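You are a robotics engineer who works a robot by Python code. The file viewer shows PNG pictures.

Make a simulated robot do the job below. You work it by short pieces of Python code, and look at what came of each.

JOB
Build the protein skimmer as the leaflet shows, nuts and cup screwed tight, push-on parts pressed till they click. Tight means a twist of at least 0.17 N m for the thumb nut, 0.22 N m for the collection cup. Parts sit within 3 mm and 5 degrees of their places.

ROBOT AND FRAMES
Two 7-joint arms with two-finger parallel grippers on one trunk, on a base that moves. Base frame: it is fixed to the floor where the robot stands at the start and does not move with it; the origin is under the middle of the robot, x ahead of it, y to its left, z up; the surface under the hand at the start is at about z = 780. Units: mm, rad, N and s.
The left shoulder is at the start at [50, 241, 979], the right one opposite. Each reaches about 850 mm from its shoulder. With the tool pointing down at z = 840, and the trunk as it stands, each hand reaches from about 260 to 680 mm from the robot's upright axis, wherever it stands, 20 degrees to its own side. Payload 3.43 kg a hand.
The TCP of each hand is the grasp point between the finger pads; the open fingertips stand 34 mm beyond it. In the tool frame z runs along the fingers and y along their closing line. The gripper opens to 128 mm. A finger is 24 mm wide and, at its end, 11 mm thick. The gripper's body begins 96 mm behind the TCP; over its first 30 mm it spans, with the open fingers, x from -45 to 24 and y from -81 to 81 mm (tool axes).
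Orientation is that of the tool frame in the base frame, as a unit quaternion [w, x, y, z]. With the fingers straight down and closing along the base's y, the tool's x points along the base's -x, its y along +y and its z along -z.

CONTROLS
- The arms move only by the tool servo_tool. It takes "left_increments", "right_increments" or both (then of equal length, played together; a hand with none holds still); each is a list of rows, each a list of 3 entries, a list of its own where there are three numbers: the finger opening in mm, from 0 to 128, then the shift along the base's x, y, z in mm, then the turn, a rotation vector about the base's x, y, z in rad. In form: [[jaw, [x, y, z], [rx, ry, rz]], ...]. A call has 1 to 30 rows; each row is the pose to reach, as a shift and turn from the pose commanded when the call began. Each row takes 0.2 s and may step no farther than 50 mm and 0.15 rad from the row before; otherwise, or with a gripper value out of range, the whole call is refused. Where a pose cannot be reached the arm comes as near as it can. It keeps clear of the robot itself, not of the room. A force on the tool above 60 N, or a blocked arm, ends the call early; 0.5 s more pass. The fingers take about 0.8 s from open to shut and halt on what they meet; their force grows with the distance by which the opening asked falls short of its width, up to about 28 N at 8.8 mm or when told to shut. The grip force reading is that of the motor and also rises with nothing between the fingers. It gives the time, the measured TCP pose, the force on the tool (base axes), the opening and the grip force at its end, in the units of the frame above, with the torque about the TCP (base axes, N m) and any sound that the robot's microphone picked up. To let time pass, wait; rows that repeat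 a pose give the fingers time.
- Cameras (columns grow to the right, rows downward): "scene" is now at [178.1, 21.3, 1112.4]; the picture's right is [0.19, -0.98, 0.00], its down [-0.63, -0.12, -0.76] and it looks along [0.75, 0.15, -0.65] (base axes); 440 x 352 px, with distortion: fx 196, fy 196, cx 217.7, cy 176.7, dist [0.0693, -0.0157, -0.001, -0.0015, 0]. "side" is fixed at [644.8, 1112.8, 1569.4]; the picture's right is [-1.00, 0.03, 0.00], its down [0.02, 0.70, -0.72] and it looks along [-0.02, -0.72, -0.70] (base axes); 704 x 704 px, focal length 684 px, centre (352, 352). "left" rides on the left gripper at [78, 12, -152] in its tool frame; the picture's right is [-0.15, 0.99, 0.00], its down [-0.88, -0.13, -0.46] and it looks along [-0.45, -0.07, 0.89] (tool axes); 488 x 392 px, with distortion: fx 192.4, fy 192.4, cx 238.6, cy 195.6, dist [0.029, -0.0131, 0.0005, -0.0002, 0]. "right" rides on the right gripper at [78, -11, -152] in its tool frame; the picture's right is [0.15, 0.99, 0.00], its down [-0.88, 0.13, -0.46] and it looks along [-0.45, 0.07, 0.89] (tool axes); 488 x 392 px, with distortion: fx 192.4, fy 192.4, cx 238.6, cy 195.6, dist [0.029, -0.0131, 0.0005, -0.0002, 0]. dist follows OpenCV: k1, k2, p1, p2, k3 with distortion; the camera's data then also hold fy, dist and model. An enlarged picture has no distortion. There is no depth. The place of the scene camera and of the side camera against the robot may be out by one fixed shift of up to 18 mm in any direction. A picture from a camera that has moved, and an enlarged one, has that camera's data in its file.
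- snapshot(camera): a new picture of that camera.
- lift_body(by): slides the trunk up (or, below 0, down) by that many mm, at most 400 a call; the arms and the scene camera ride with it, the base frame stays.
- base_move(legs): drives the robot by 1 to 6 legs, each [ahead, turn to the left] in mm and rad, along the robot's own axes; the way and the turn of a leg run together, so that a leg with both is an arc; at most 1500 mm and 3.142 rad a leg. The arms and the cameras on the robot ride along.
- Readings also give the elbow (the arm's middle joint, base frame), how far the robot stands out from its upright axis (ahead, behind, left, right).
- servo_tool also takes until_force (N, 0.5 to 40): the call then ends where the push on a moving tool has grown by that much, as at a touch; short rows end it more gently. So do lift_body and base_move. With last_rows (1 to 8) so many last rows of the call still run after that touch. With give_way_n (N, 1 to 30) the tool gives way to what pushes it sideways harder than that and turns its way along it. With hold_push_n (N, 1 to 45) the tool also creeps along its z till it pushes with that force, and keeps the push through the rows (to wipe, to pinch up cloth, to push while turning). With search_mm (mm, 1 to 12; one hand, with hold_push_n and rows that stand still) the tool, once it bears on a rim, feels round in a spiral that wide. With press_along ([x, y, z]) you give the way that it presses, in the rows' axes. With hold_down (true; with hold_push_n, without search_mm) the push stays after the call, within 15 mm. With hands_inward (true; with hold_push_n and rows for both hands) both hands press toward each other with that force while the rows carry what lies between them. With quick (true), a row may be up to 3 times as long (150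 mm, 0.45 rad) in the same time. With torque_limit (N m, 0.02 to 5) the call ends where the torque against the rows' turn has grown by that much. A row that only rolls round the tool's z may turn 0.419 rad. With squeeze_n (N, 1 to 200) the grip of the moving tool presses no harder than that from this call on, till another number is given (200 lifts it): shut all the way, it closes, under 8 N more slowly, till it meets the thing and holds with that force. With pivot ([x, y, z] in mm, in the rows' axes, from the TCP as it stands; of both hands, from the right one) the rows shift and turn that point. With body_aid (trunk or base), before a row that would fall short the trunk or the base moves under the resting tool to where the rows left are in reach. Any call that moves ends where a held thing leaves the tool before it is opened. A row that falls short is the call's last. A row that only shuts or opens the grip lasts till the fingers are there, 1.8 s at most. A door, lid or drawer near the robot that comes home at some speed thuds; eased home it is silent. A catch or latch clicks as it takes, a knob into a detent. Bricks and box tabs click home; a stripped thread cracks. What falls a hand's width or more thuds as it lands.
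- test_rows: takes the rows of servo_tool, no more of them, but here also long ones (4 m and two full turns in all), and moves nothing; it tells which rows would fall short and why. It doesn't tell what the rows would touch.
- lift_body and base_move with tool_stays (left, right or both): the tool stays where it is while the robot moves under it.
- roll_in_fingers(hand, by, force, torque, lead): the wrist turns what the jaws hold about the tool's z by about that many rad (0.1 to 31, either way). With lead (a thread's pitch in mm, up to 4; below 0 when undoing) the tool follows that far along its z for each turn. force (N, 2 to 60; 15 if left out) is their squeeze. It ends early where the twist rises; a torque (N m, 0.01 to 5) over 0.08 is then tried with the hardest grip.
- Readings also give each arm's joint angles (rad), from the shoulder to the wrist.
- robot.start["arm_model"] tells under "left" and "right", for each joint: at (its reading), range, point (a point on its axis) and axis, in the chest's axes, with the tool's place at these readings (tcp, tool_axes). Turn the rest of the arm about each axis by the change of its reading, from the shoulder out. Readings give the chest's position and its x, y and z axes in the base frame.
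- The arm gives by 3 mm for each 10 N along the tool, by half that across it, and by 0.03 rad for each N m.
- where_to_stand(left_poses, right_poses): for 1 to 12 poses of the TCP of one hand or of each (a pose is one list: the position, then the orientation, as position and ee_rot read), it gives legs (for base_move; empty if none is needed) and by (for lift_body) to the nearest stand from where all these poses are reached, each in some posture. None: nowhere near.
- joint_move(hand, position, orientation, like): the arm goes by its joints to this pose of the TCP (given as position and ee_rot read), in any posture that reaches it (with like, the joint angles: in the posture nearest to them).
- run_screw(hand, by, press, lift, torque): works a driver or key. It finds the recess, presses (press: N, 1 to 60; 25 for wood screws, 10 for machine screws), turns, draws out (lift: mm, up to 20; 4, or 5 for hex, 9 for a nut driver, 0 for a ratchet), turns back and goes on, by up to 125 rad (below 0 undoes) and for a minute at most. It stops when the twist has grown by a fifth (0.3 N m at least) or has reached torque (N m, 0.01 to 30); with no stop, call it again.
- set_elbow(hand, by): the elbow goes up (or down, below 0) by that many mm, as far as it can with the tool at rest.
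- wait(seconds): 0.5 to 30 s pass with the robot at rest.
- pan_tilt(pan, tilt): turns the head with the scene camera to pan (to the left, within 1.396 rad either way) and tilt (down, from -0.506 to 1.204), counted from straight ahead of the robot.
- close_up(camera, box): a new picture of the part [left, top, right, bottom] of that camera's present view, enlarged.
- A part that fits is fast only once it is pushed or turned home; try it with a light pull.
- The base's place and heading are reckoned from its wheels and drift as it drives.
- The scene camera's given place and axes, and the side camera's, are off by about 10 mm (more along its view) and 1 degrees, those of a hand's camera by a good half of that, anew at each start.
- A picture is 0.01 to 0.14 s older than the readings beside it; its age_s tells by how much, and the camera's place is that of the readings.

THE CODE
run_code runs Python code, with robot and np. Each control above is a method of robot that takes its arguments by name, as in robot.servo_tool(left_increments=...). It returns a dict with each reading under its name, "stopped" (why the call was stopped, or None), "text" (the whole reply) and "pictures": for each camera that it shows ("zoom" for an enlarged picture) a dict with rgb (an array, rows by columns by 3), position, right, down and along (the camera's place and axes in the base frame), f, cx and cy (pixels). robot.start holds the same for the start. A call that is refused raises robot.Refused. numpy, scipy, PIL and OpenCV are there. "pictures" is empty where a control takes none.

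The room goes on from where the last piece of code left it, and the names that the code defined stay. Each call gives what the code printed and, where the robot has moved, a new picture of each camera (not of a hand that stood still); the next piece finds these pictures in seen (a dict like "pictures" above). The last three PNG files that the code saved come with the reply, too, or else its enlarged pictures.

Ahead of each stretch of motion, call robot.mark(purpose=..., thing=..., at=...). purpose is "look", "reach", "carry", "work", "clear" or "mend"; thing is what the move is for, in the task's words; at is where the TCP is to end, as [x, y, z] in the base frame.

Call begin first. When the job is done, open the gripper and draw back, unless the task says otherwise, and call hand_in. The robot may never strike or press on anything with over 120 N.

Request:
begin()

```text
The code runs in /workdir/runs/start0.
t: 0.0
left_position: [345.8, 272.4, 1001.7]
left_ee_rot: [0.0, 0.0, 1.0, 0.0]
left_ft_force: [0.1, -0.7, 0.8]
left_wrist_torque: [0.01, -0.01, -0.02]
left_finger_gap: 128.1
left_finger_force: 0.0
left_joint angles: [-0.187, 2.354, 0.679, 1.873, -0.721, 1.642, -2.452]
left_elbow: [108.4, 451.5, 1198.8]
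right_position: [435.5, -54.2, 1116.6]
right_ee_rot: [-0.001, 0.0, 1.0, -0.001]
right_ft_force: [-0.3, -0.3, 0.1]
right_wrist_torque: [0.02, 0.02, -0.04]
right_finger_gap: 127.9
right_finger_force: 0.0
right_joint angles: [2.524, 0.052, -2.0, 0.871, 2.515, -1.948, 0.791]
right_elbow: [238.7, -238.9, 1229.1]
trunk travel left (down, up): [-150.0, 251.0]
robot x, y, heading: [0.5, 4.6, -0.004]
stands out: [485.0, 280.0, 526.0, 313.0]
chest position: [0.3, 0.6, 978.9]
chest axes: [[1.0, 0.0, 0.0], [0.0, 1.0, 0.0], [0.0, 0.0, 1.0]]
head pan, tilt: [0.195, 0.702]
at 0 s; pictures: scene, right, left, side
```

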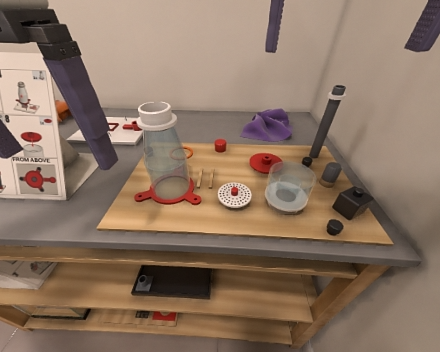

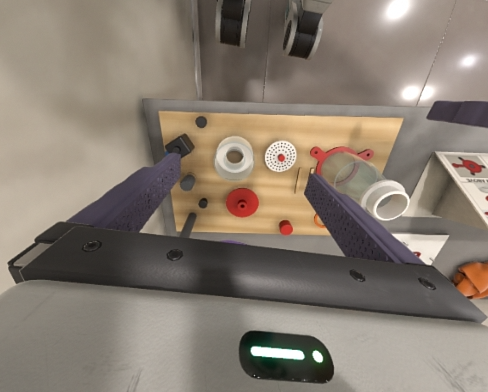

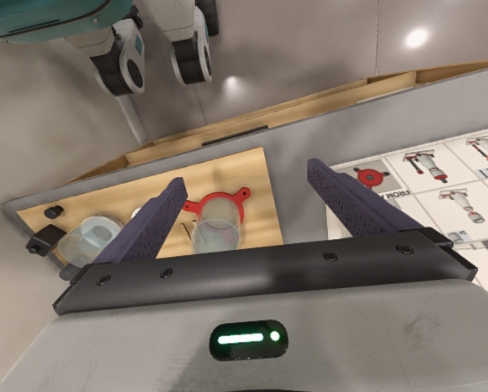

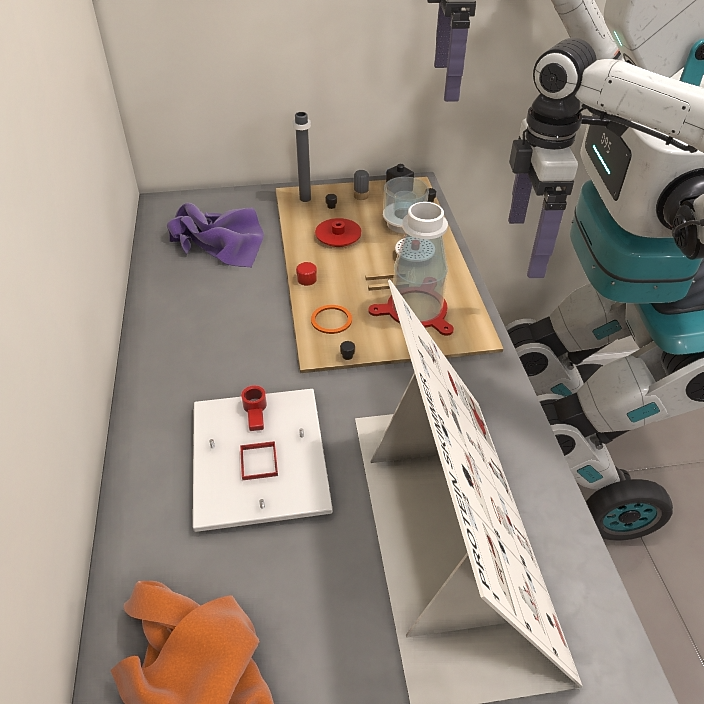

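```python
import numpy as np, cv2
from PIL import Image
print(robot.start.keys())
print(robot.start['arm_model'])
for k,v in robot.start['pictures'].items():
    print(k,{a:b for a,b in v.items() if a!='rgb'})
def save(p,name,scale=1):
    im=Image.fromarray(p['rgb'])
    if scale!=1: im=im.resize((int(im.width*scale),int(im.height*scale)),Image.LANCZOS)
    im.save(name)
r=robot.close_up(camera='side',box=[260,90,520,380]); z1=r['pictures']['zoom']; save(z1,'a.png'); print(r['text'])
r=robot.close_up(camera='side',box=[170,370,350,550]); z2=r['pictures']['zoom']; save(z2,'b.png')
r=robot.close_up(camera='left',box=[320,110,488,280]); z3=r['pictures']['zoom']; save(z3,'c.png')
print({a:b for a,b in z3.items() if a!='rgb'}, z3['rgb'].shape)
```

```text
dict_keys(['stopped', 'text', 't', 'left_position', 'left_ee_rot', 'left_ft_force', 'left_wrist_torque', 'left_finger_gap', 'left_finger_force', 'left_joint angles', 'left_elbow', 'right_position', 'right_ee_rot', 'right_ft_force', 'right_wrist_torque', 'right_finger_gap', 'right_finger_force', 'right_joint angles', 'right_elbow', 'trunk travel left (down, up)', 'robot x, y, heading', 'stands out', 'chest position', 'chest axes', 'head pan, tilt', 'pictures', 'arm_model'])
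{'left': {'at': [-0.18727, 2.35515, 0.67928, 1.87256, -0.721, 1.6427, -2.45166], 'range': [[-1.15192, 2.96706], [-0.40143, 2.56563], [-2.56563, 2.56563], [0.03491, 2.51327], [-2.86234, 2.86234], [-2.00713, 2.00713], [-3.00197, 3.00197]], 'point': [[50.0, 176.8, 0.0], [50.0, 241.2, 0.0], [62.2, 307.0, 64.5], [107.7, 451.7, 221.0], [189.2, 401.7, 242.9], [346.2, 272.3, 257.7], [346.3, 272.3, 202.7]], 'axis': [[0.0, -1.0, 0.0], [0.9825, 0.0, -0.1863], [-0.1316, -0.7078, -0.694], [0.5147, 0.5496, -0.6581], [-0.7698, 0.6341, -0.0725], [0.6358, 0.7719, 0.0004], [-0.0008, 0.0001, 1.0]], 'slides': [False, False, False, False, False, False, False], 'tcp': [346.4, 272.3, 21.7], 'tool_axes': [[-1.0, -0.001, -0.0008], [-0.001, 1.0, -0.0001], [0.0008, -0.0001, -1.0]]}, 'right': {'at': [2.52305, 0.05236, -2.00085, 0.87162, 2.51519, -1.94814, 0.79098], 'range': [[-1.15192, 2.96706], [-0.40143, 2.56563], [-2.56563, 2.56563], [0.03491, 2.51327], [-2.86234, 2.86234], [-2.00713, 2.00713], [-3.00197, 3.00197]], 'point': [[50.0, -176.7, 0.0], [50.0, -241.1, 0.0], [103.9, -246.0, 75.7], [236.9, -239.2, 248.1], [303.8, -188.3, 298.6], [437.1, -53.4, 373.7], [437.2, -53.4, 318.7]], 'axis': [[0.0, -1.0, 0.0], [0.8147, 0.0, -0.5799], [0.5791, -0.0524, 0.8136], [-0.7278, 0.4163, 0.5449], [0.6538, 0.661, 0.3683], [0.7109, -0.7033, 0.0002], [0.0001, -0.0002, -1.0]], 'slides': [False, False, False, False, False, False, False], 'tcp': [437.2, -53.5, 137.7], 'tool_axes': [[-1.0, 0.0001, -0.0001], [0.0001, 1.0, -0.0002], [0.0001, -0.0002, -1.0]]}}
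scene {'position': array([ 178.1,   21.3, 1112.4]), 'right': array([ 0.1938, -0.981 ,  0.    ]), 'down': array([-0.6329, -0.125 , -0.764 ]), 'along': array([ 0.7496,  0.148 , -0.6452]), 'f': 196.0, 'cx': 217.7, 'cy': 176.7, 'fy': 196.0, 'dist': array([ 0.0693, -0.0157, -0.001 , -0.0015,  0.    ]), 'model': 'radial', 'age_s': 0.045}
right {'position': array([ 360.2,  -64.7, 1268.4]), 'right': array([-1.451e-01,  9.894e-01, -1.000e-04]), 'down': array([0.881 , 0.1292, 0.4551]), 'along': array([ 0.4503,  0.0659, -0.8905]), 'f': 192.4, 'cx': 238.6, 'cy': 195.6, 'fy': 192.4, 'dist': array([ 0.029 , -0.0131,  0.0005, -0.0002,  0.    ]), 'model': 'radial', 'age_s': 0.03}
left {'position': array([ 269.1,  283.5, 1151.4]), 'right': array([1.455e-01, 9.894e-01, 5.000e-04]), 'down': array([ 0.881 , -0.1298,  0.4551]), 'along': array([ 0.4503, -0.0658, -0.8904]), 'f': 192.4, 'cx': 238.6, 'cy': 195.6, 'fy': 192.4, 'dist': array([ 0.029 , -0.0131,  0.0005, -0.0002,  0.    ]), 'model': 'radial', 'age_s': 0.051}
side {'position': array([ 644.8, 1112.8, 1569.4]), 'right': array([-0.9996,  0.0283,  0.    ]), 'down': array([ 0.0198,  0.6976, -0.7162]), 'along': array([-0.0203, -0.7159, -0.6979]), 'f': 683.6, 'cx': 352.0, 'cy': 352.0, 'age_s': 0.066}
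2.43 times; it has an f, cx and cy of its own
{'position': array([ 269.1,  283.5, 1151.4]), 'right': array([1.455e-01, 9.894e-01, 5.000e-04]), 'down': array([ 0.881 , -0.1298,  0.4551]), 'along': array([ 0.4503, -0.0658, -0.8904]), 'f': 446.7, 'cx': -108.6, 'cy': 197.5, 'age_s': 0.051} (392, 488, 3)
at 0 s; pictures: a.png, b.png, c.png
```

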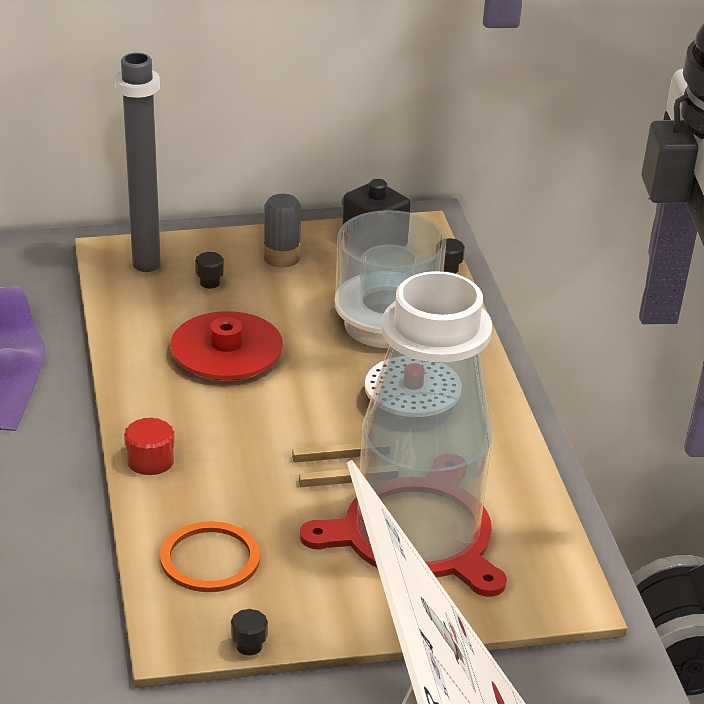

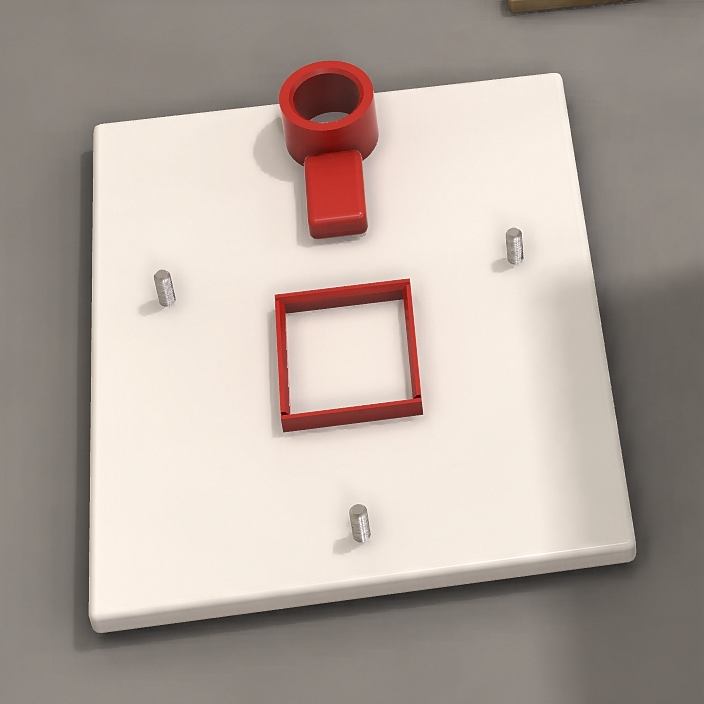

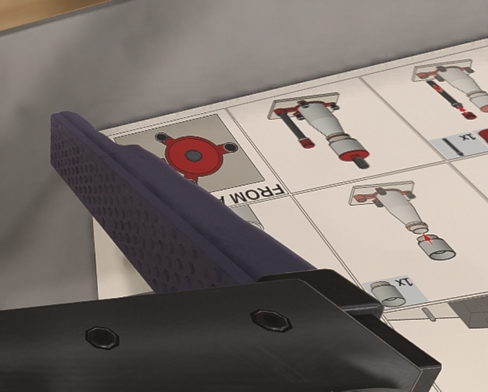

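```python
robot.mark(purpose='look',thing='leaflet',at=[345.8,272.4,1001.7])
r=robot.pan_tilt(pan=0.95,tilt=0.45)
print(r['text'])
```

```text
t: 1.5
left_position: [345.8, 272.4, 1001.7]
left_ee_rot: [0.0, 0.0, 1.0, 0.0]
left_ft_force: [0.0, 0.7, -1.4]
left_wrist_torque: [-0.02, -0.01, -0.03]
left_finger_gap: 128.1
left_finger_force: 0.0
left_joint angles: [-0.187, 2.354, 0.679, 1.873, -0.721, 1.642, -2.452]
left_elbow: [108.4, 451.5, 1198.8]
right_position: [435.5, -54.2, 1116.6]
right_ee_rot: [-0.001, 0.0, 1.0, -0.001]
right_ft_force: [0.1, -0.1, 0.6]
right_wrist_torque: [-0.01, -0.04, 0.0]
right_finger_gap: 127.9
right_finger_force: 0.0
right_joint angles: [2.524, 0.052, -2.0, 0.871, 2.515, -1.948, 0.791]
right_elbow: [238.7, -238.9, 1229.1]
trunk travel left (down, up): [-150.0, 251.0]
robot x, y, heading: [0.5, 4.6, -0.004]
stands out: [485.0, 280.0, 526.0, 313.0]
chest position: [0.3, 0.6, 978.9]
chest axes: [[1.0, 0.0, 0.0], [0.0, 1.0, 0.0], [0.0, 0.0, 1.0]]
head pan, tilt: [0.948, 0.452]
at 2 s; pictures: scene, side
```

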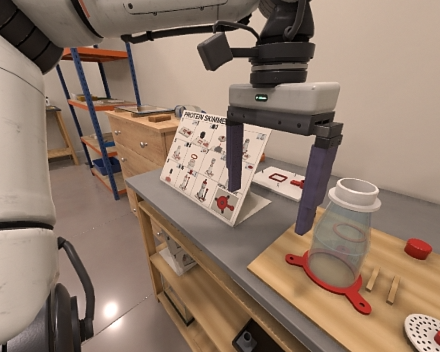

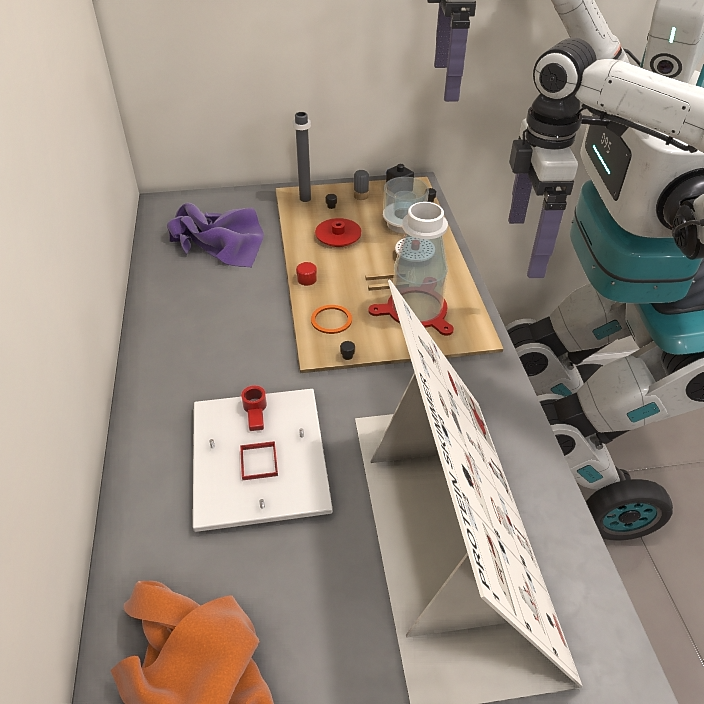

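```python
def zoom(cam,box,name,scale=1):
    r=robot.close_up(camera=cam,box=box); z=r['pictures']['zoom']; save(z,name,scale); return z
za=zoom('scene',[150,100,290,230],'a.png',2)
zb=zoom('scene',[160,105,235,165],'b.png',2)
zc=zoom('scene',[155,150,230,210],'c.png',2)
```

```text
at 2 s; pictures: a.png, b.png, c.png
```

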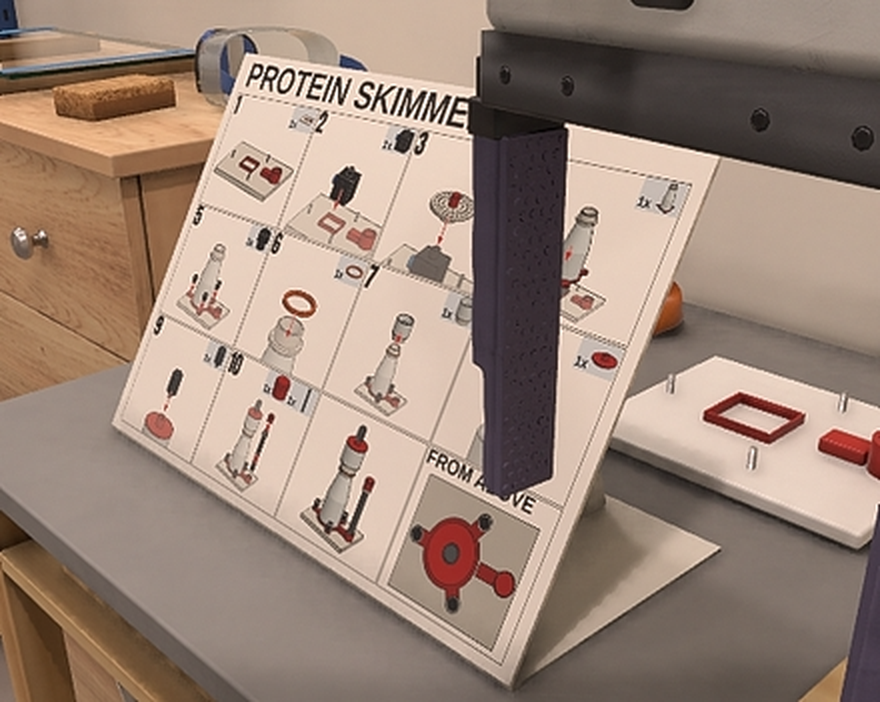

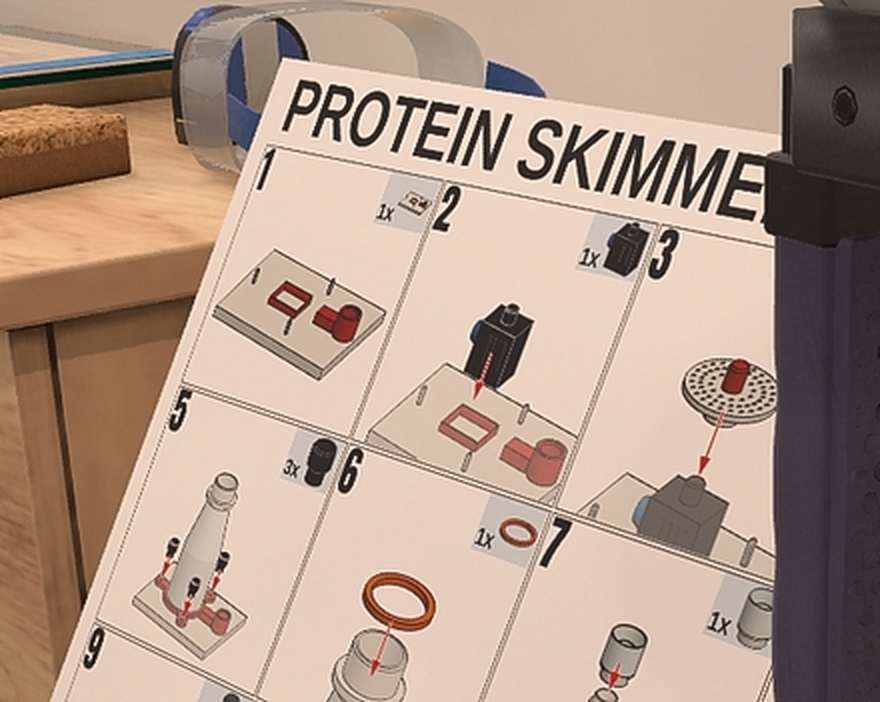

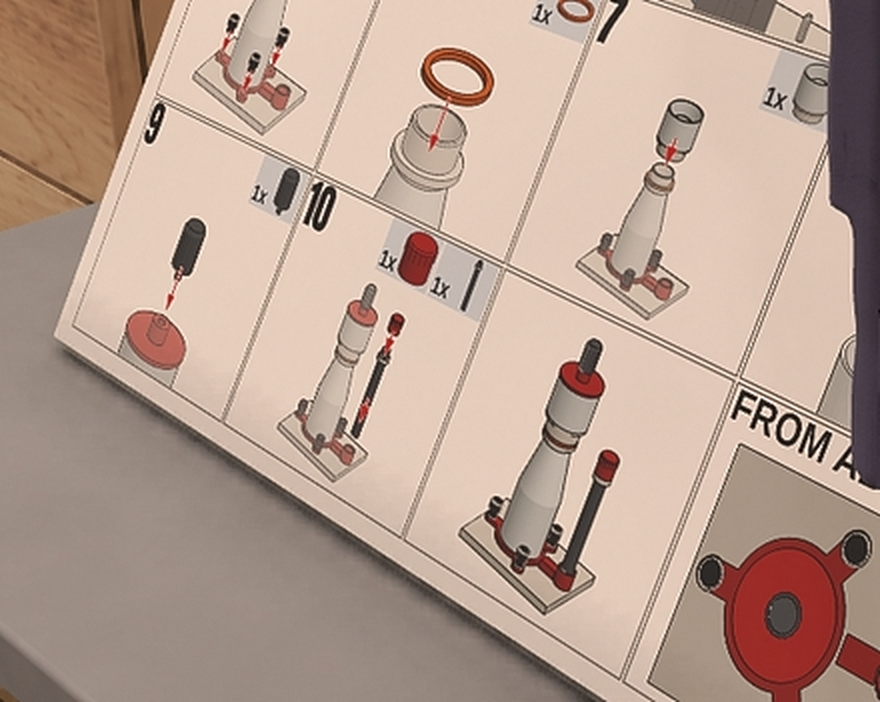

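```python
za=zoom('scene',[208,115,281,174],'a.png',2)
zb=zoom('scene',[200,165,273,224],'b.png',2)
zc=zoom('scene',[178,112,218,152],'c.png',2)
```

```text
at 2 s; pictures: a.png, b.png, c.png
```

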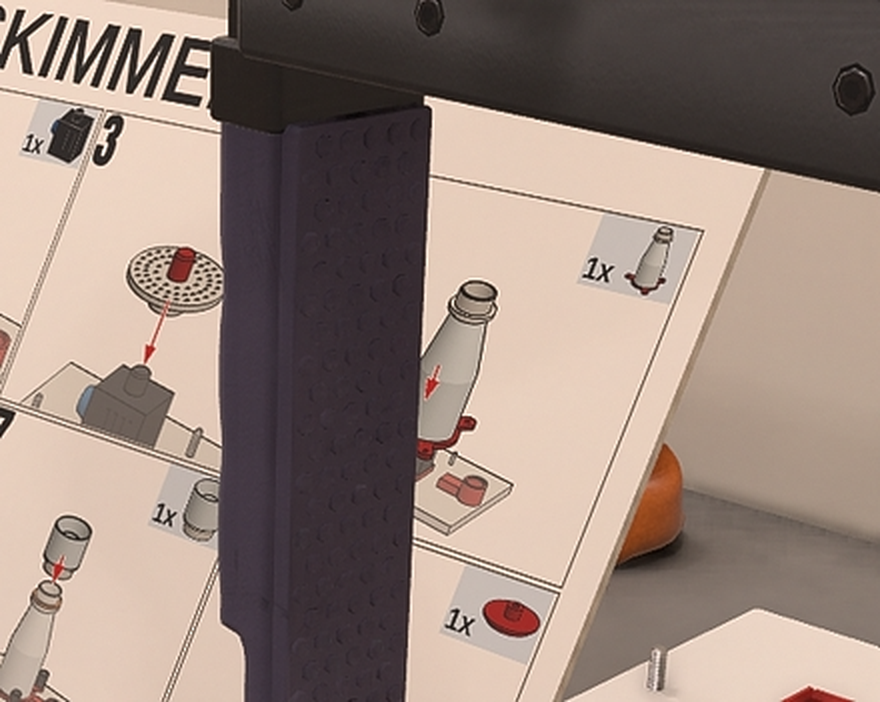

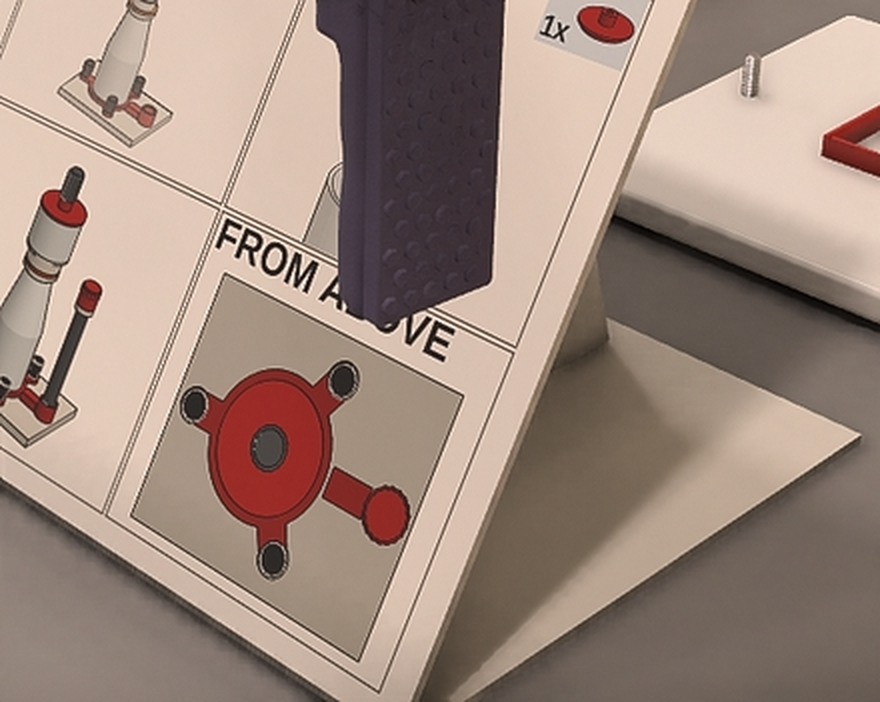

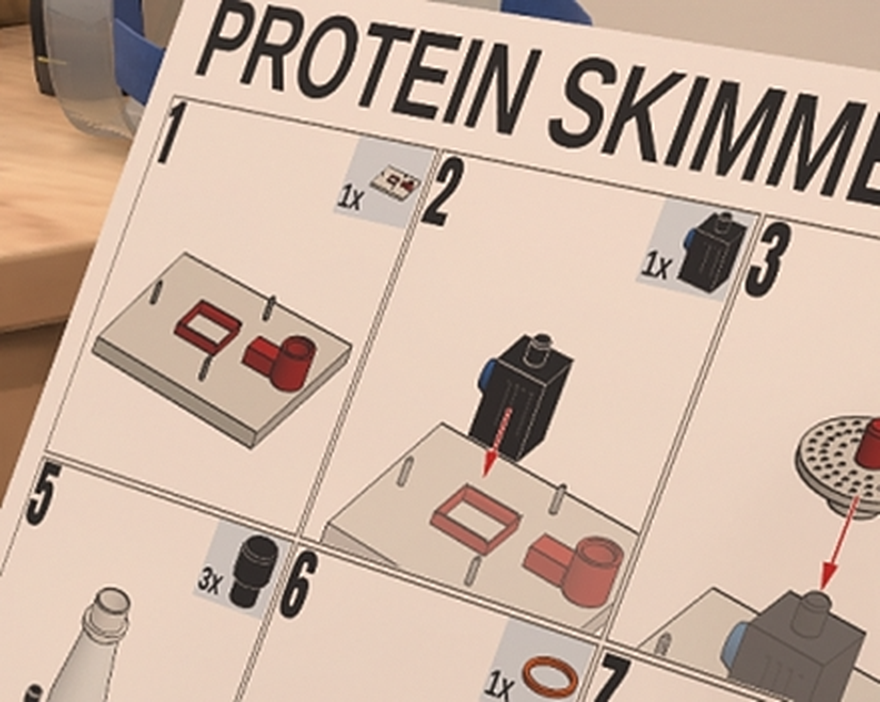

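```python
ra=zoom('right',[150,100,260,190],'a.png',2)
rb=zoom('right',[160,165,270,255],'b.png',2)
rc=zoom('right',[255,120,415,250],'c.png',2)
```

```text
at 2 s; pictures: a.png, b.png, c.png
```

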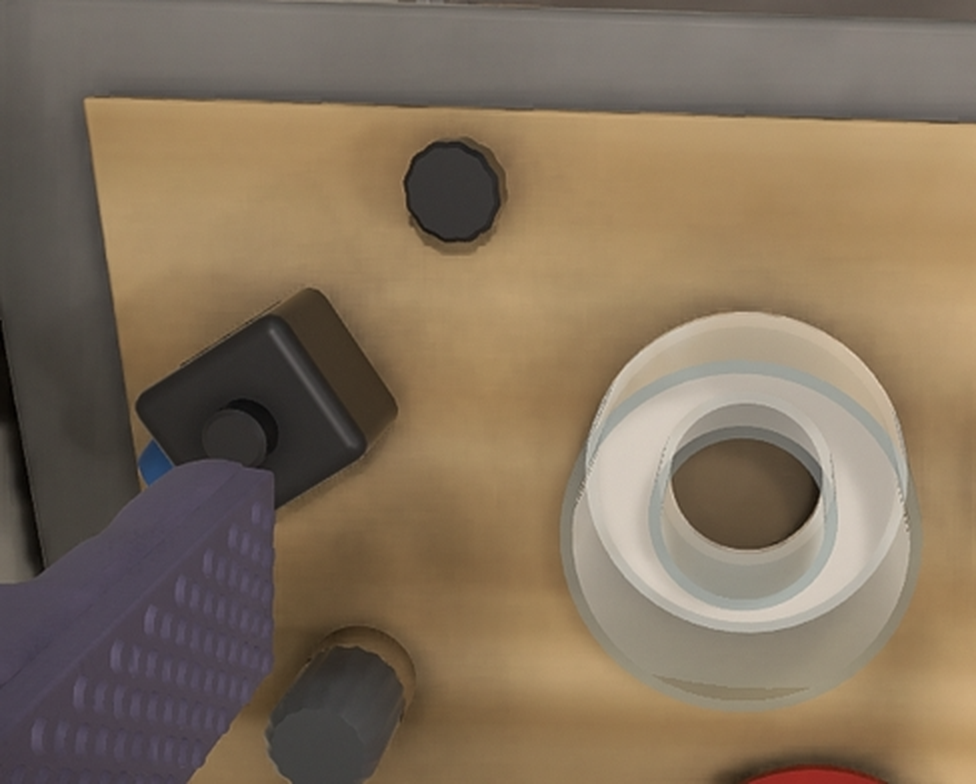

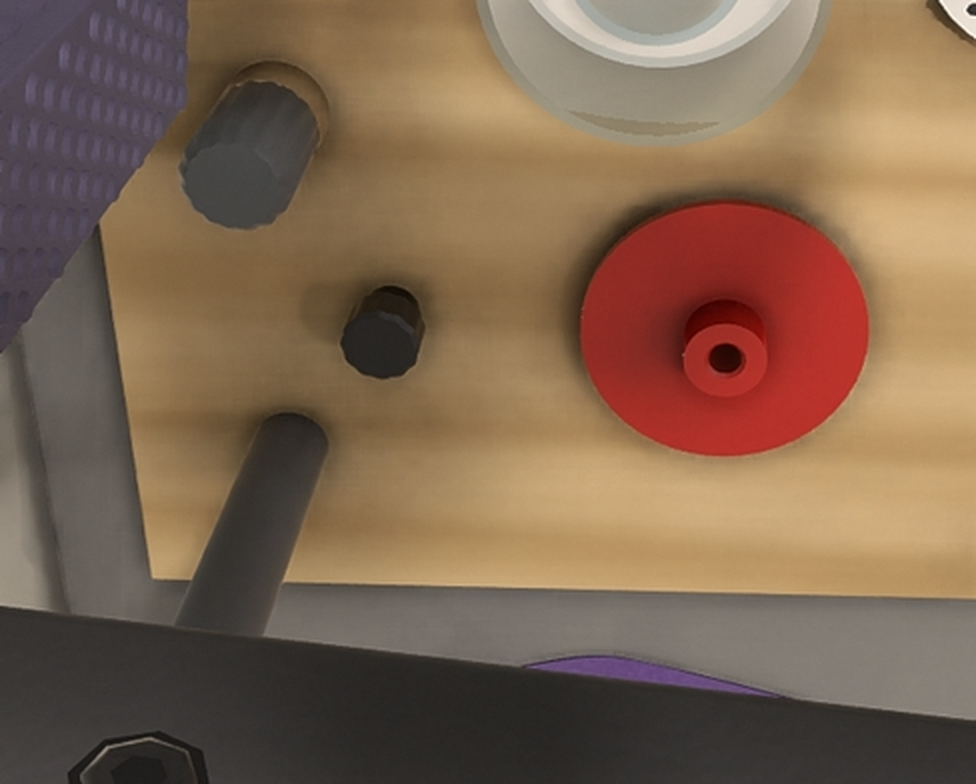

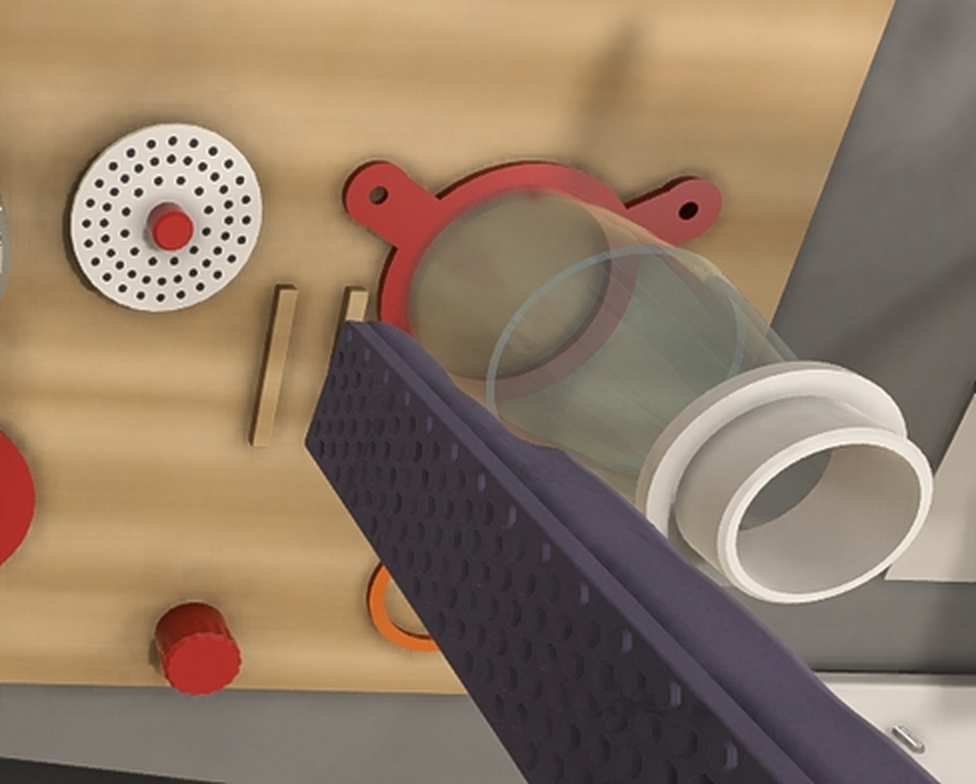

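```python
from scipy.spatial.transform import Rotation as Rot
from scipy.optimize import least_squares
np.set_printoptions(precision=2,suppress=True,linewidth=160)
def ray(p,u,v,s=1):
    if s!=1: u=(u+0.5)/s-0.5; v=(v+0.5)/s-0.5
    if 'dist' in p and p.get('dist') is not None:
        K=np.array([[p['f'],0,p['cx']],[0,p.get('fy',p['f']),p['cy']],[0,0,1]])
        x,y=cv2.undistortPoints(np.array([[[u,v]]],float),K,np.array(p['dist'])).ravel()
    else:
        x=(u-p['cx'])/p['f']; y=(v-p['cy'])/p['f']
    d=x*np.array(p['right'])+y*np.array(p['down'])+np.array(p['along'])
    return np.array(p['position'],float),d/np.linalg.norm(d)
def onz(p,u,v,z,s=1):
    o,d=ray(p,u,v,s); return o+d*(z-o[2])/d[2]
def tri(*rays):
    A=np.zeros((3,3));b=np.zeros(3)
    for o,d in rays:
        M=np.eye(3)-np.outer(d,d);A+=M;b+=M@o
    X=np.linalg.solve(A,b)
    return X,[round(float(np.linalg.norm(np.cross(X-o,d))),1) for o,d in rays]
def proj(p,X,s=1):
    X=np.atleast_2d(X)-np.array(p['position'])
    x=X@p['right']/(X@p['along']);y=X@p['down']/(X@p['along'])
    if 'dist' in p:
        k1,k2,p1,p2,k3=p['dist'];r2=x*x+y*y;k=1+k1*r2+k2*r2*r2+k3*r2**3
        x,y=x*k+2*p1*x*y+p2*(r2+2*x*x),y*k+p1*(r2+2*y*y)+2*p2*x*y
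    uv=np.stack([x*p['f']+p['cx'],y*p['f']+p['cy']],-1)
    return (uv+0.5)*s-0.5
S0=robot.start['pictures']
sd=S0['side']
for n,(u,v) in dict(tabFR=(432,172),tabBR=(139,193),tabF=(672,700),tabB=(74,700),board1=(276,188),board2=(428,177),board3=(502,349),board4=(300,370),leaf1=(355,418),leaf2=(581,686),leaf3=(410,700)).items():
    print(n,onz(sd,u,v,780))
for n,(u,v) in dict(c1=(95,125),c2=(561,73),c3=(634,540),c4=(91,612),s1=(166,305),s2=(515,263),s3=(361,540),sock=(330,135)).items():
    print(n,onz(z2,u,v,792))
print('tri pump top',tri(ray(z1,378,185),ray(ra,234,437,2)))
print('tri nut',tri(ray(z1,452,245),ray(ra,452,190,2)))
print('tri nut2',tri(ray(z1,209,260),ray(rb,380,345,2)))
print('tri lid hole',tri(ray(z1,227,326),ray(rb,725,358,2)))
print('tri sil',tri(ray(z1,282,200),ray(rb,232,185,2)))
print('tri knob',tri(ray(z1,149,432),ray(rc,202,662,2)))
print('tri bub',tri(ray(z1,414,368),ray(rc,173,230,2)))
print('tri neck',tri(ray(z1,439,295),ray(rc,826,515,2)))
print('tri hole',tri(ray(z1,488,577),ray(rc,688,209,2)))
print('tri board corner',tri(ray(z1,76,238),ray(rb,152,578,2)))
print('tri board corner',tri(ray(z1,443,211),ray(ra,86,98,2)))
sc=seen['scene']
print('leaf top near',tri(ray(sd,390,281),ray(za,770,168,2)))
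print('leaf top far',tri(ray(sd,482,598),ray(sc,184,110)))
print('leaf foot',tri(ray(sd,355,418),ray(zb,861,436,2)))
```

```text
tabFR [ 423.95 -276.36  780.  ]
tabBR [1070.55 -205.01  780.  ]
tabF [289.56 854.6  780.  ]
tabB [939.23 836.21 780.  ]
board1 [ 773.97 -217.28  780.  ]
board2 [ 435.39 -254.64  780.  ]
board3 [372.42 302.95 780.  ]
board4 [706.76 342.2  780.  ]
leaf1 [621.36 445.48 780.  ]
leaf2 [384.52 837.38 780.  ]
leaf3 [574.19 846.54 780.  ]
c1 [864.22 417.05 792.  ]
c2 [684.02 394.77 792.  ]
c3 [656.81 609.71 792.  ]
c4 [836.22 632.24 792.  ]
s1 [826.42 505.53 792.  ]
s2 [699.85 489.67 792.  ]
s3 [748.92 607.1  792.  ]
sock [772.8  424.79 792.  ]
tri pump top (array([ 495.62, -191.93,  837.59]), [10.0, 10.0])
tri nut (array([ 432.39, -144.2 ,  807.47]), [10.8, 10.8])
tri nut2 (array([ 646.36, -128.04,  803.75]), [8.4, 8.4])
tri lid hole (array([631.79, -18.4 , 810.13]), [8.7, 8.7])
tri sil (array([ 581.55, -168.94,  836.45]), [9.3, 9.3])
tri knob (array([691.92, 122.8 , 812.01]), [8.7, 8.7])
tri bub (array([484.68,  53.3 , 818.65]), [11.0, 11.0])
tri neck (array([495.16, 210.91, 985.82]), [10.4, 10.4])
tri hole (array([451.35, 267.2 , 795.3 ]), [11.3, 11.3])
tri board corner (array([ 767.9 , -206.72,  780.43]), [6.8, 6.8])
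tri board corner (array([ 427.08, -246.84,  780.82]), [10.9, 10.9])
leaf top near (array([ 573.62,  441.15, 1029.75]), [7.2, 7.2])
leaf top far (array([ 525.64,  858.33, 1034.47]), [6.0, 6.0])
leaf foot (array([619.  , 446.09, 777.31]), [3.2, 3.2])
at 2 s; pictures: none, as the robot has not moved
```

```python
w1=zoom('side',[470,290,704,560],'a.png')
w2=zoom('left',[0,0,260,160],'b.png',2)
w3=zoom('right',[150,0,360,120],'c.png',2)
D=[0,0,1,0]
poses=[[495,-192,840]+D,[432,-144,830]+D,[710,-160,980]+D,[826,505,830]+D,[749,607,830]+D,[758,534,1200]+D,[495,205,990]+D]
print(robot.where_to_stand(right_poses=poses)['text'])
print(robot.where_to_stand(left_poses=poses)['text'])
print(robot.where_to_stand(left_poses=poses[3:6])['text'])
print(robot.where_to_stand(right_poses=poses[3:6])['text'])
print({a:b for a,b in seen['scene'].items() if a!='rgb'})
```

```text
legs: None
by: None
legs: None
by: None
legs: None
by: None
legs: None
by: None
{'position': array([ 140.9,   98.8, 1141.5]), 'right': array([ 0.81, -0.58,  0.  ]), 'down': array([-0.25, -0.35, -0.9 ]), 'along': array([ 0.52,  0.73, -0.44]), 'f': 196.0, 'cx': 217.7, 'cy': 176.7, 'fy': 196.0, 'dist': array([ 0.07, -0.02, -0.  , -0.  ,  0.  ]), 'model': 'radial', 'age_s': 0.042}
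at 2 s; pictures: scene, side, a.png, b.png, c.png
```

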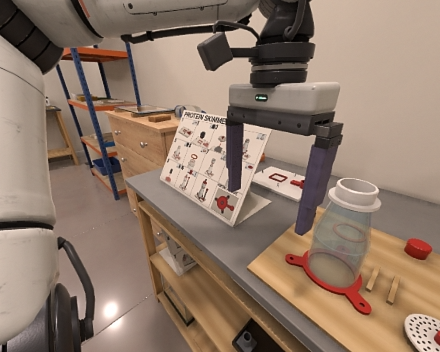

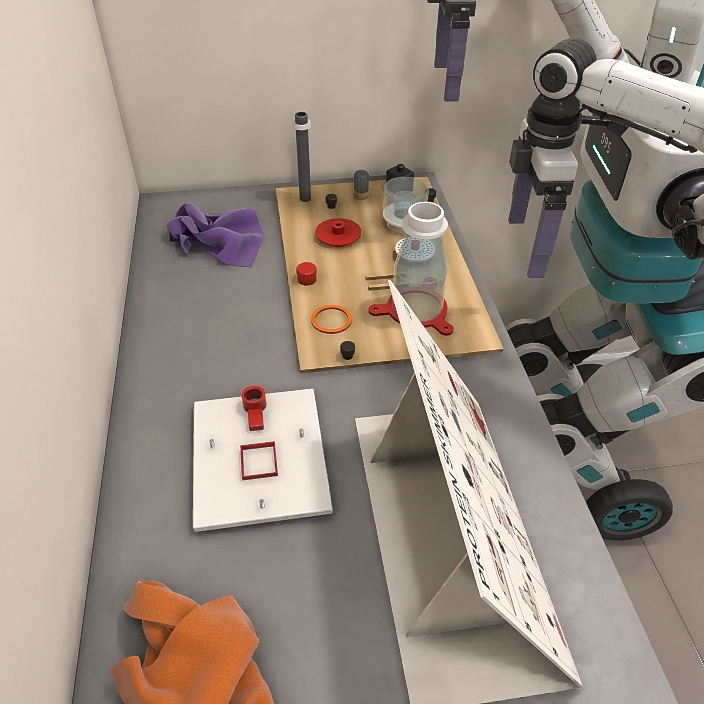

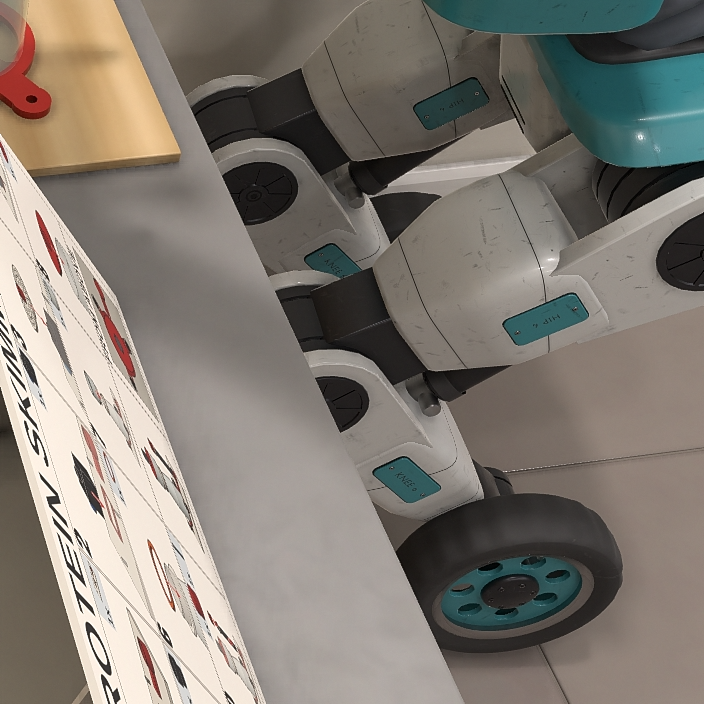

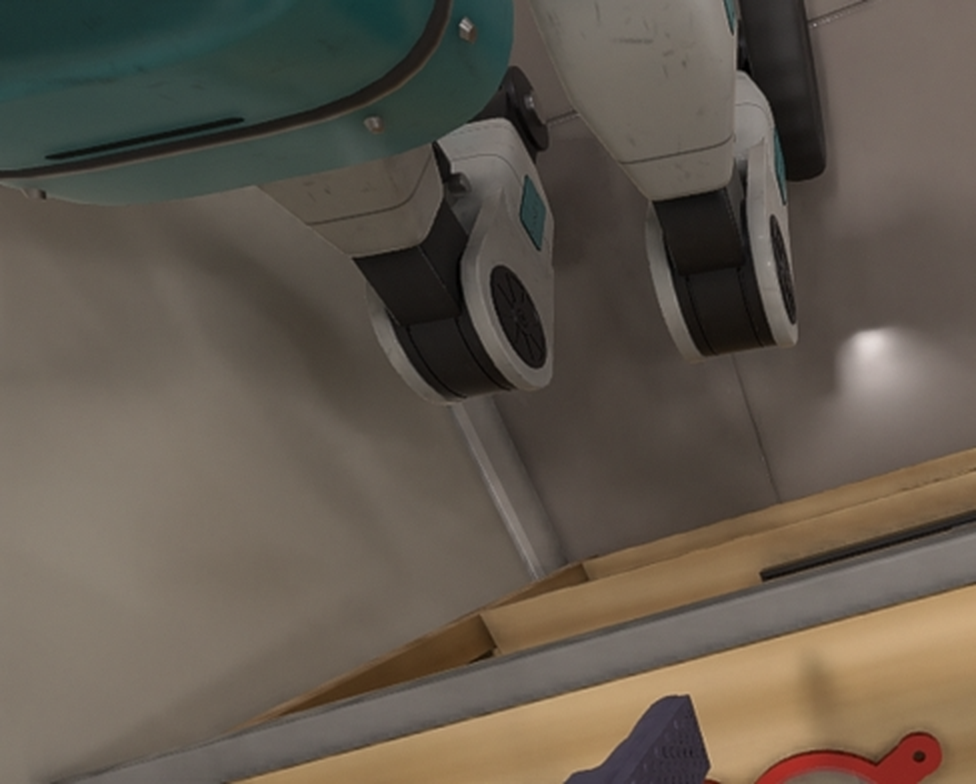

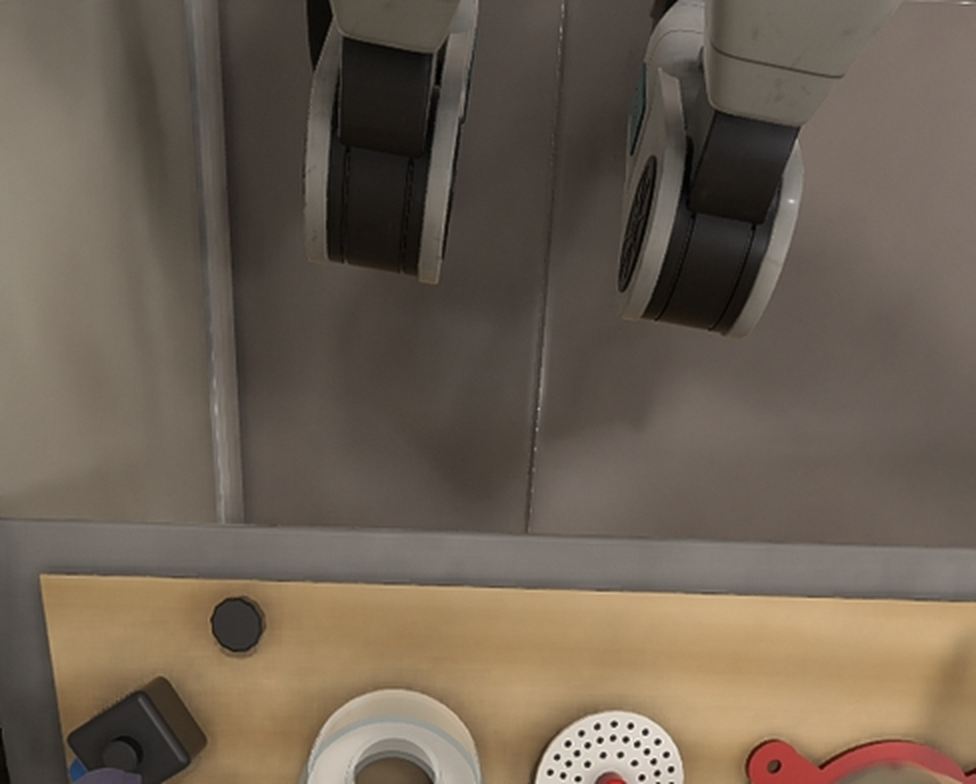

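```python
for ps in ([[758,534,850]+D],[[826,505,830]+D],[[749,607,830]+D],[[758,534,1200]+D],[[758,534,1100]+D],[[758,534,1000]+D],[[826,505,830]+D,[749,607,830]+D],[[495,-192,840]+D],[[710,-160,980]+D],[[495,-192,840]+D,[758,534,850]+D],[[485,53,840]+D,[758,534,850]+D]):
    print(ps, 'L',robot.where_to_stand(left_poses=ps)['text'].replace('\n',' '),'| R',robot.where_to_stand(right_poses=ps)['text'].replace('\n',' '))
print('knee R disc',tri(ray(w1,253,196),ray(w2,520,318,2)))
print('knee L disc',tri(ray(w1,318,402),ray(w2,783,272,2)))
print('knee L front',tri(ray(w3,690,328,2),ray(w2,740,352,2)))
print('knee R front',tri(ray(w3,372,268,2),ray(w2,480,395,2)))
print('wheel hub',onz(w1,510,592,100),onz(w1,510,592,130))
print('wall foot',onz(w3,243,520,0,2),onz(w3,220,10,0,2))
print('table edge',onz(w3,0,520,772,2),onz(w3,970,547,772,2),onz(w2,60,780,772,2),onz(w2,970,535,772,2))
```

```text
[[758, 534, 850, 0, 0, 1, 0]] L legs: [[0.0, -1.571], [-375.0, 0.0], [0.0, 0.524]] by: 100.0 | R legs: [[0.0, -1.571], [-525.0, 0.0], [0.0, 2.618]] by: 100.0
[[826, 505, 830, 0, 0, 1, 0]] L legs: None by: None | R legs: None by: None
[[749, 607, 830, 0, 0, 1, 0]] L legs: [[0.0, -1.571], [-450.0, 0.0], [0.0, 0.524]] by: 100.0 | R legs: [[0.0, -1.571], [-600.0, 0.0], [0.0, 2.618]] by: 100.0
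[[758, 534, 1200, 0, 0, 1, 0]] L legs: [[0.0, -1.571], [-525.0, 0.0]] by: 200.0 | R legs: [[0.0, -1.571], [-450.0, 0.0], [0.0, 3.142]] by: 200.0
[[758, 534, 1100, 0, 0, 1, 0]] L legs: [[0.0, -1.571], [-375.0, 0.0], [0.0, 0.524]] by: 200.0 | R legs: [[0.0, -1.571], [-525.0, 0.0], [0.0, 2.618]] by: 200.0
[[758, 534, 1000, 0, 0, 1, 0]] L legs: [[0.0, -1.571], [-375.0, 0.0], [0.0, 0.524]] by: 200.0 | R legs: [[0.0, -1.571], [-525.0, 0.0], [0.0, 2.618]] by: 200.0
[[826, 505, 830, 0, 0, 1, 0], [749, 607, 830, 0, 0, 1, 0]] L legs: None by: None | R legs: None by: None
[[495, -192, 840, 0, 0, 1, 0]] L legs: [[75.0, 0.0], [0.0, -0.524]] by: 100.0 | R legs: [] by: 0.0
[[710, -160, 980, 0, 0, 1, 0]] L legs: [[75.0, 0.0], [0.0, -1.047]] by: 100.0 | R legs: [[75.0, 0.0], [0.0, 0.524]] by: 100.0
[[495, -192, 840, 0, 0, 1, 0], [758, 534, 850, 0, 0, 1, 0]] L legs: [[0.0, -1.571], [-225.0, 0.0], [0.0, 0.524]] by: 100.0 | R legs: [[0.0, -1.571], [-225.0, 0.0], [0.0, 3.142]] by: 100.0
[[485, 53, 840, 0, 0, 1, 0], [758, 534, 850, 0, 0, 1, 0]] L legs: [[0.0, -1.571], [-375.0, 0.0], [0.0, 0.524]] by: 100.0 | R legs: [[0.0, -1.571], [-525.0, 0.0], [0.0, 2.618]] by: 100.0
knee R disc (array([158.34, -62.06, 362.07]), [9.6, 9.6])
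knee L disc (array([161.3 , 193.71, 375.81]), [9.2, 9.2])
knee L front (array([203.44, 141.4 , 373.67]), [4.6, 4.6])
knee R front (array([ 201.09, -120.84,  366.75]), [4.9, 4.9])
wheel hub [-66.34 208.36 100.  ] [-51.82 226.82 130.  ]
wall foot [ 406.19 -274.09    0.  ] [ -58.66 -325.58    0.  ]
table edge [ 395.55 -265.08  772.  ] [337.72 212.74 772.  ] [ 398.28 -247.39  772.  ] [336.   311.78 772.  ]
at 2 s; pictures: scene, side
```

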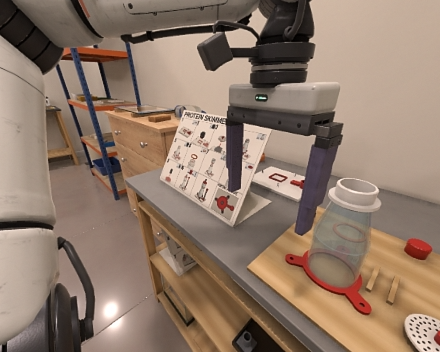

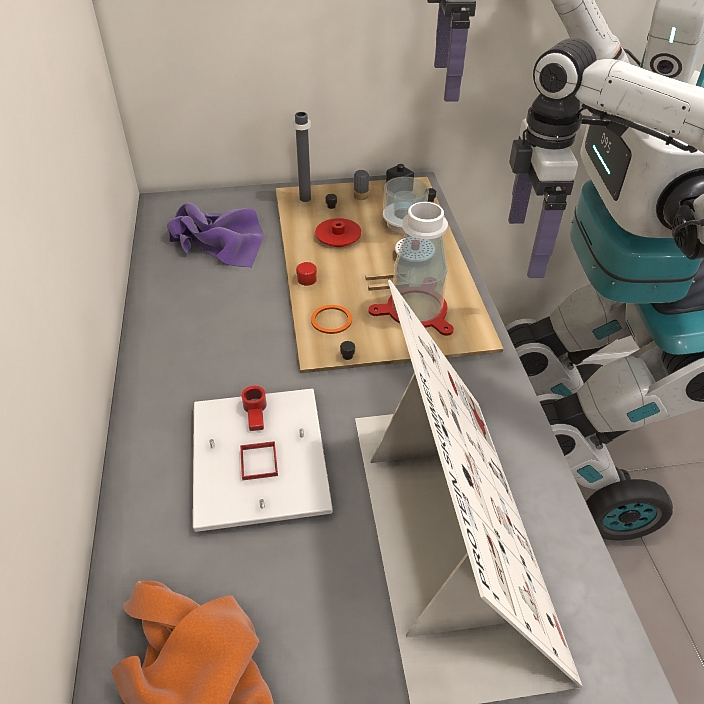

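```python
import time, pickle
def zp(cam,box):
    return robot.close_up(camera=cam,box=[float(b) for b in box])['pictures']['zoom']
SZ={'side':(704,704),'scene':(440,352),'left':(488,392),'right':(488,392)}
t0=time.time()
for box in ([200,150,281,215],[281,150,362,215],[0,0,81,65]):
    z=zp('right',box); print(z['f'],z['cx'],z['cy'],z['position'],z['along'],z['rgb'].shape)
print(time.time()-t0)
z=zp('side',[280,100,397,217]); print(z['f'],z['cx'],z['cy']); save(z,'a.png')
z=zp('side',[345,150,462,267]); print(z['f'],z['cx'],z['cy']); save(z,'b.png')
z=zp('side',[280,255,397,372]); print(z['f'],z['cx'],z['cy']); save(z,'c.png')
print(time.time()-t0)
```

```text
1160.8 232.4 274.8 [ 360.2  -64.7 1268.4] [ 0.45  0.07 -0.89] (392, 488, 3)
1162.6 -253.5 274.6 [ 360.2  -64.7 1268.4] [ 0.45  0.07 -0.89] (392, 488, 3)
1071.8 1351.1 1108.6 [ 360.2  -64.7 1268.4] [ 0.45  0.07 -0.89] (392, 488, 3)
0.7823548316955566
4113.3 433.2 1516.3
4113.3 42.1 1215.5
4113.3 433.2 583.7
2.9832000732421875
at 2 s; pictures: a.png, b.png, c.png
```

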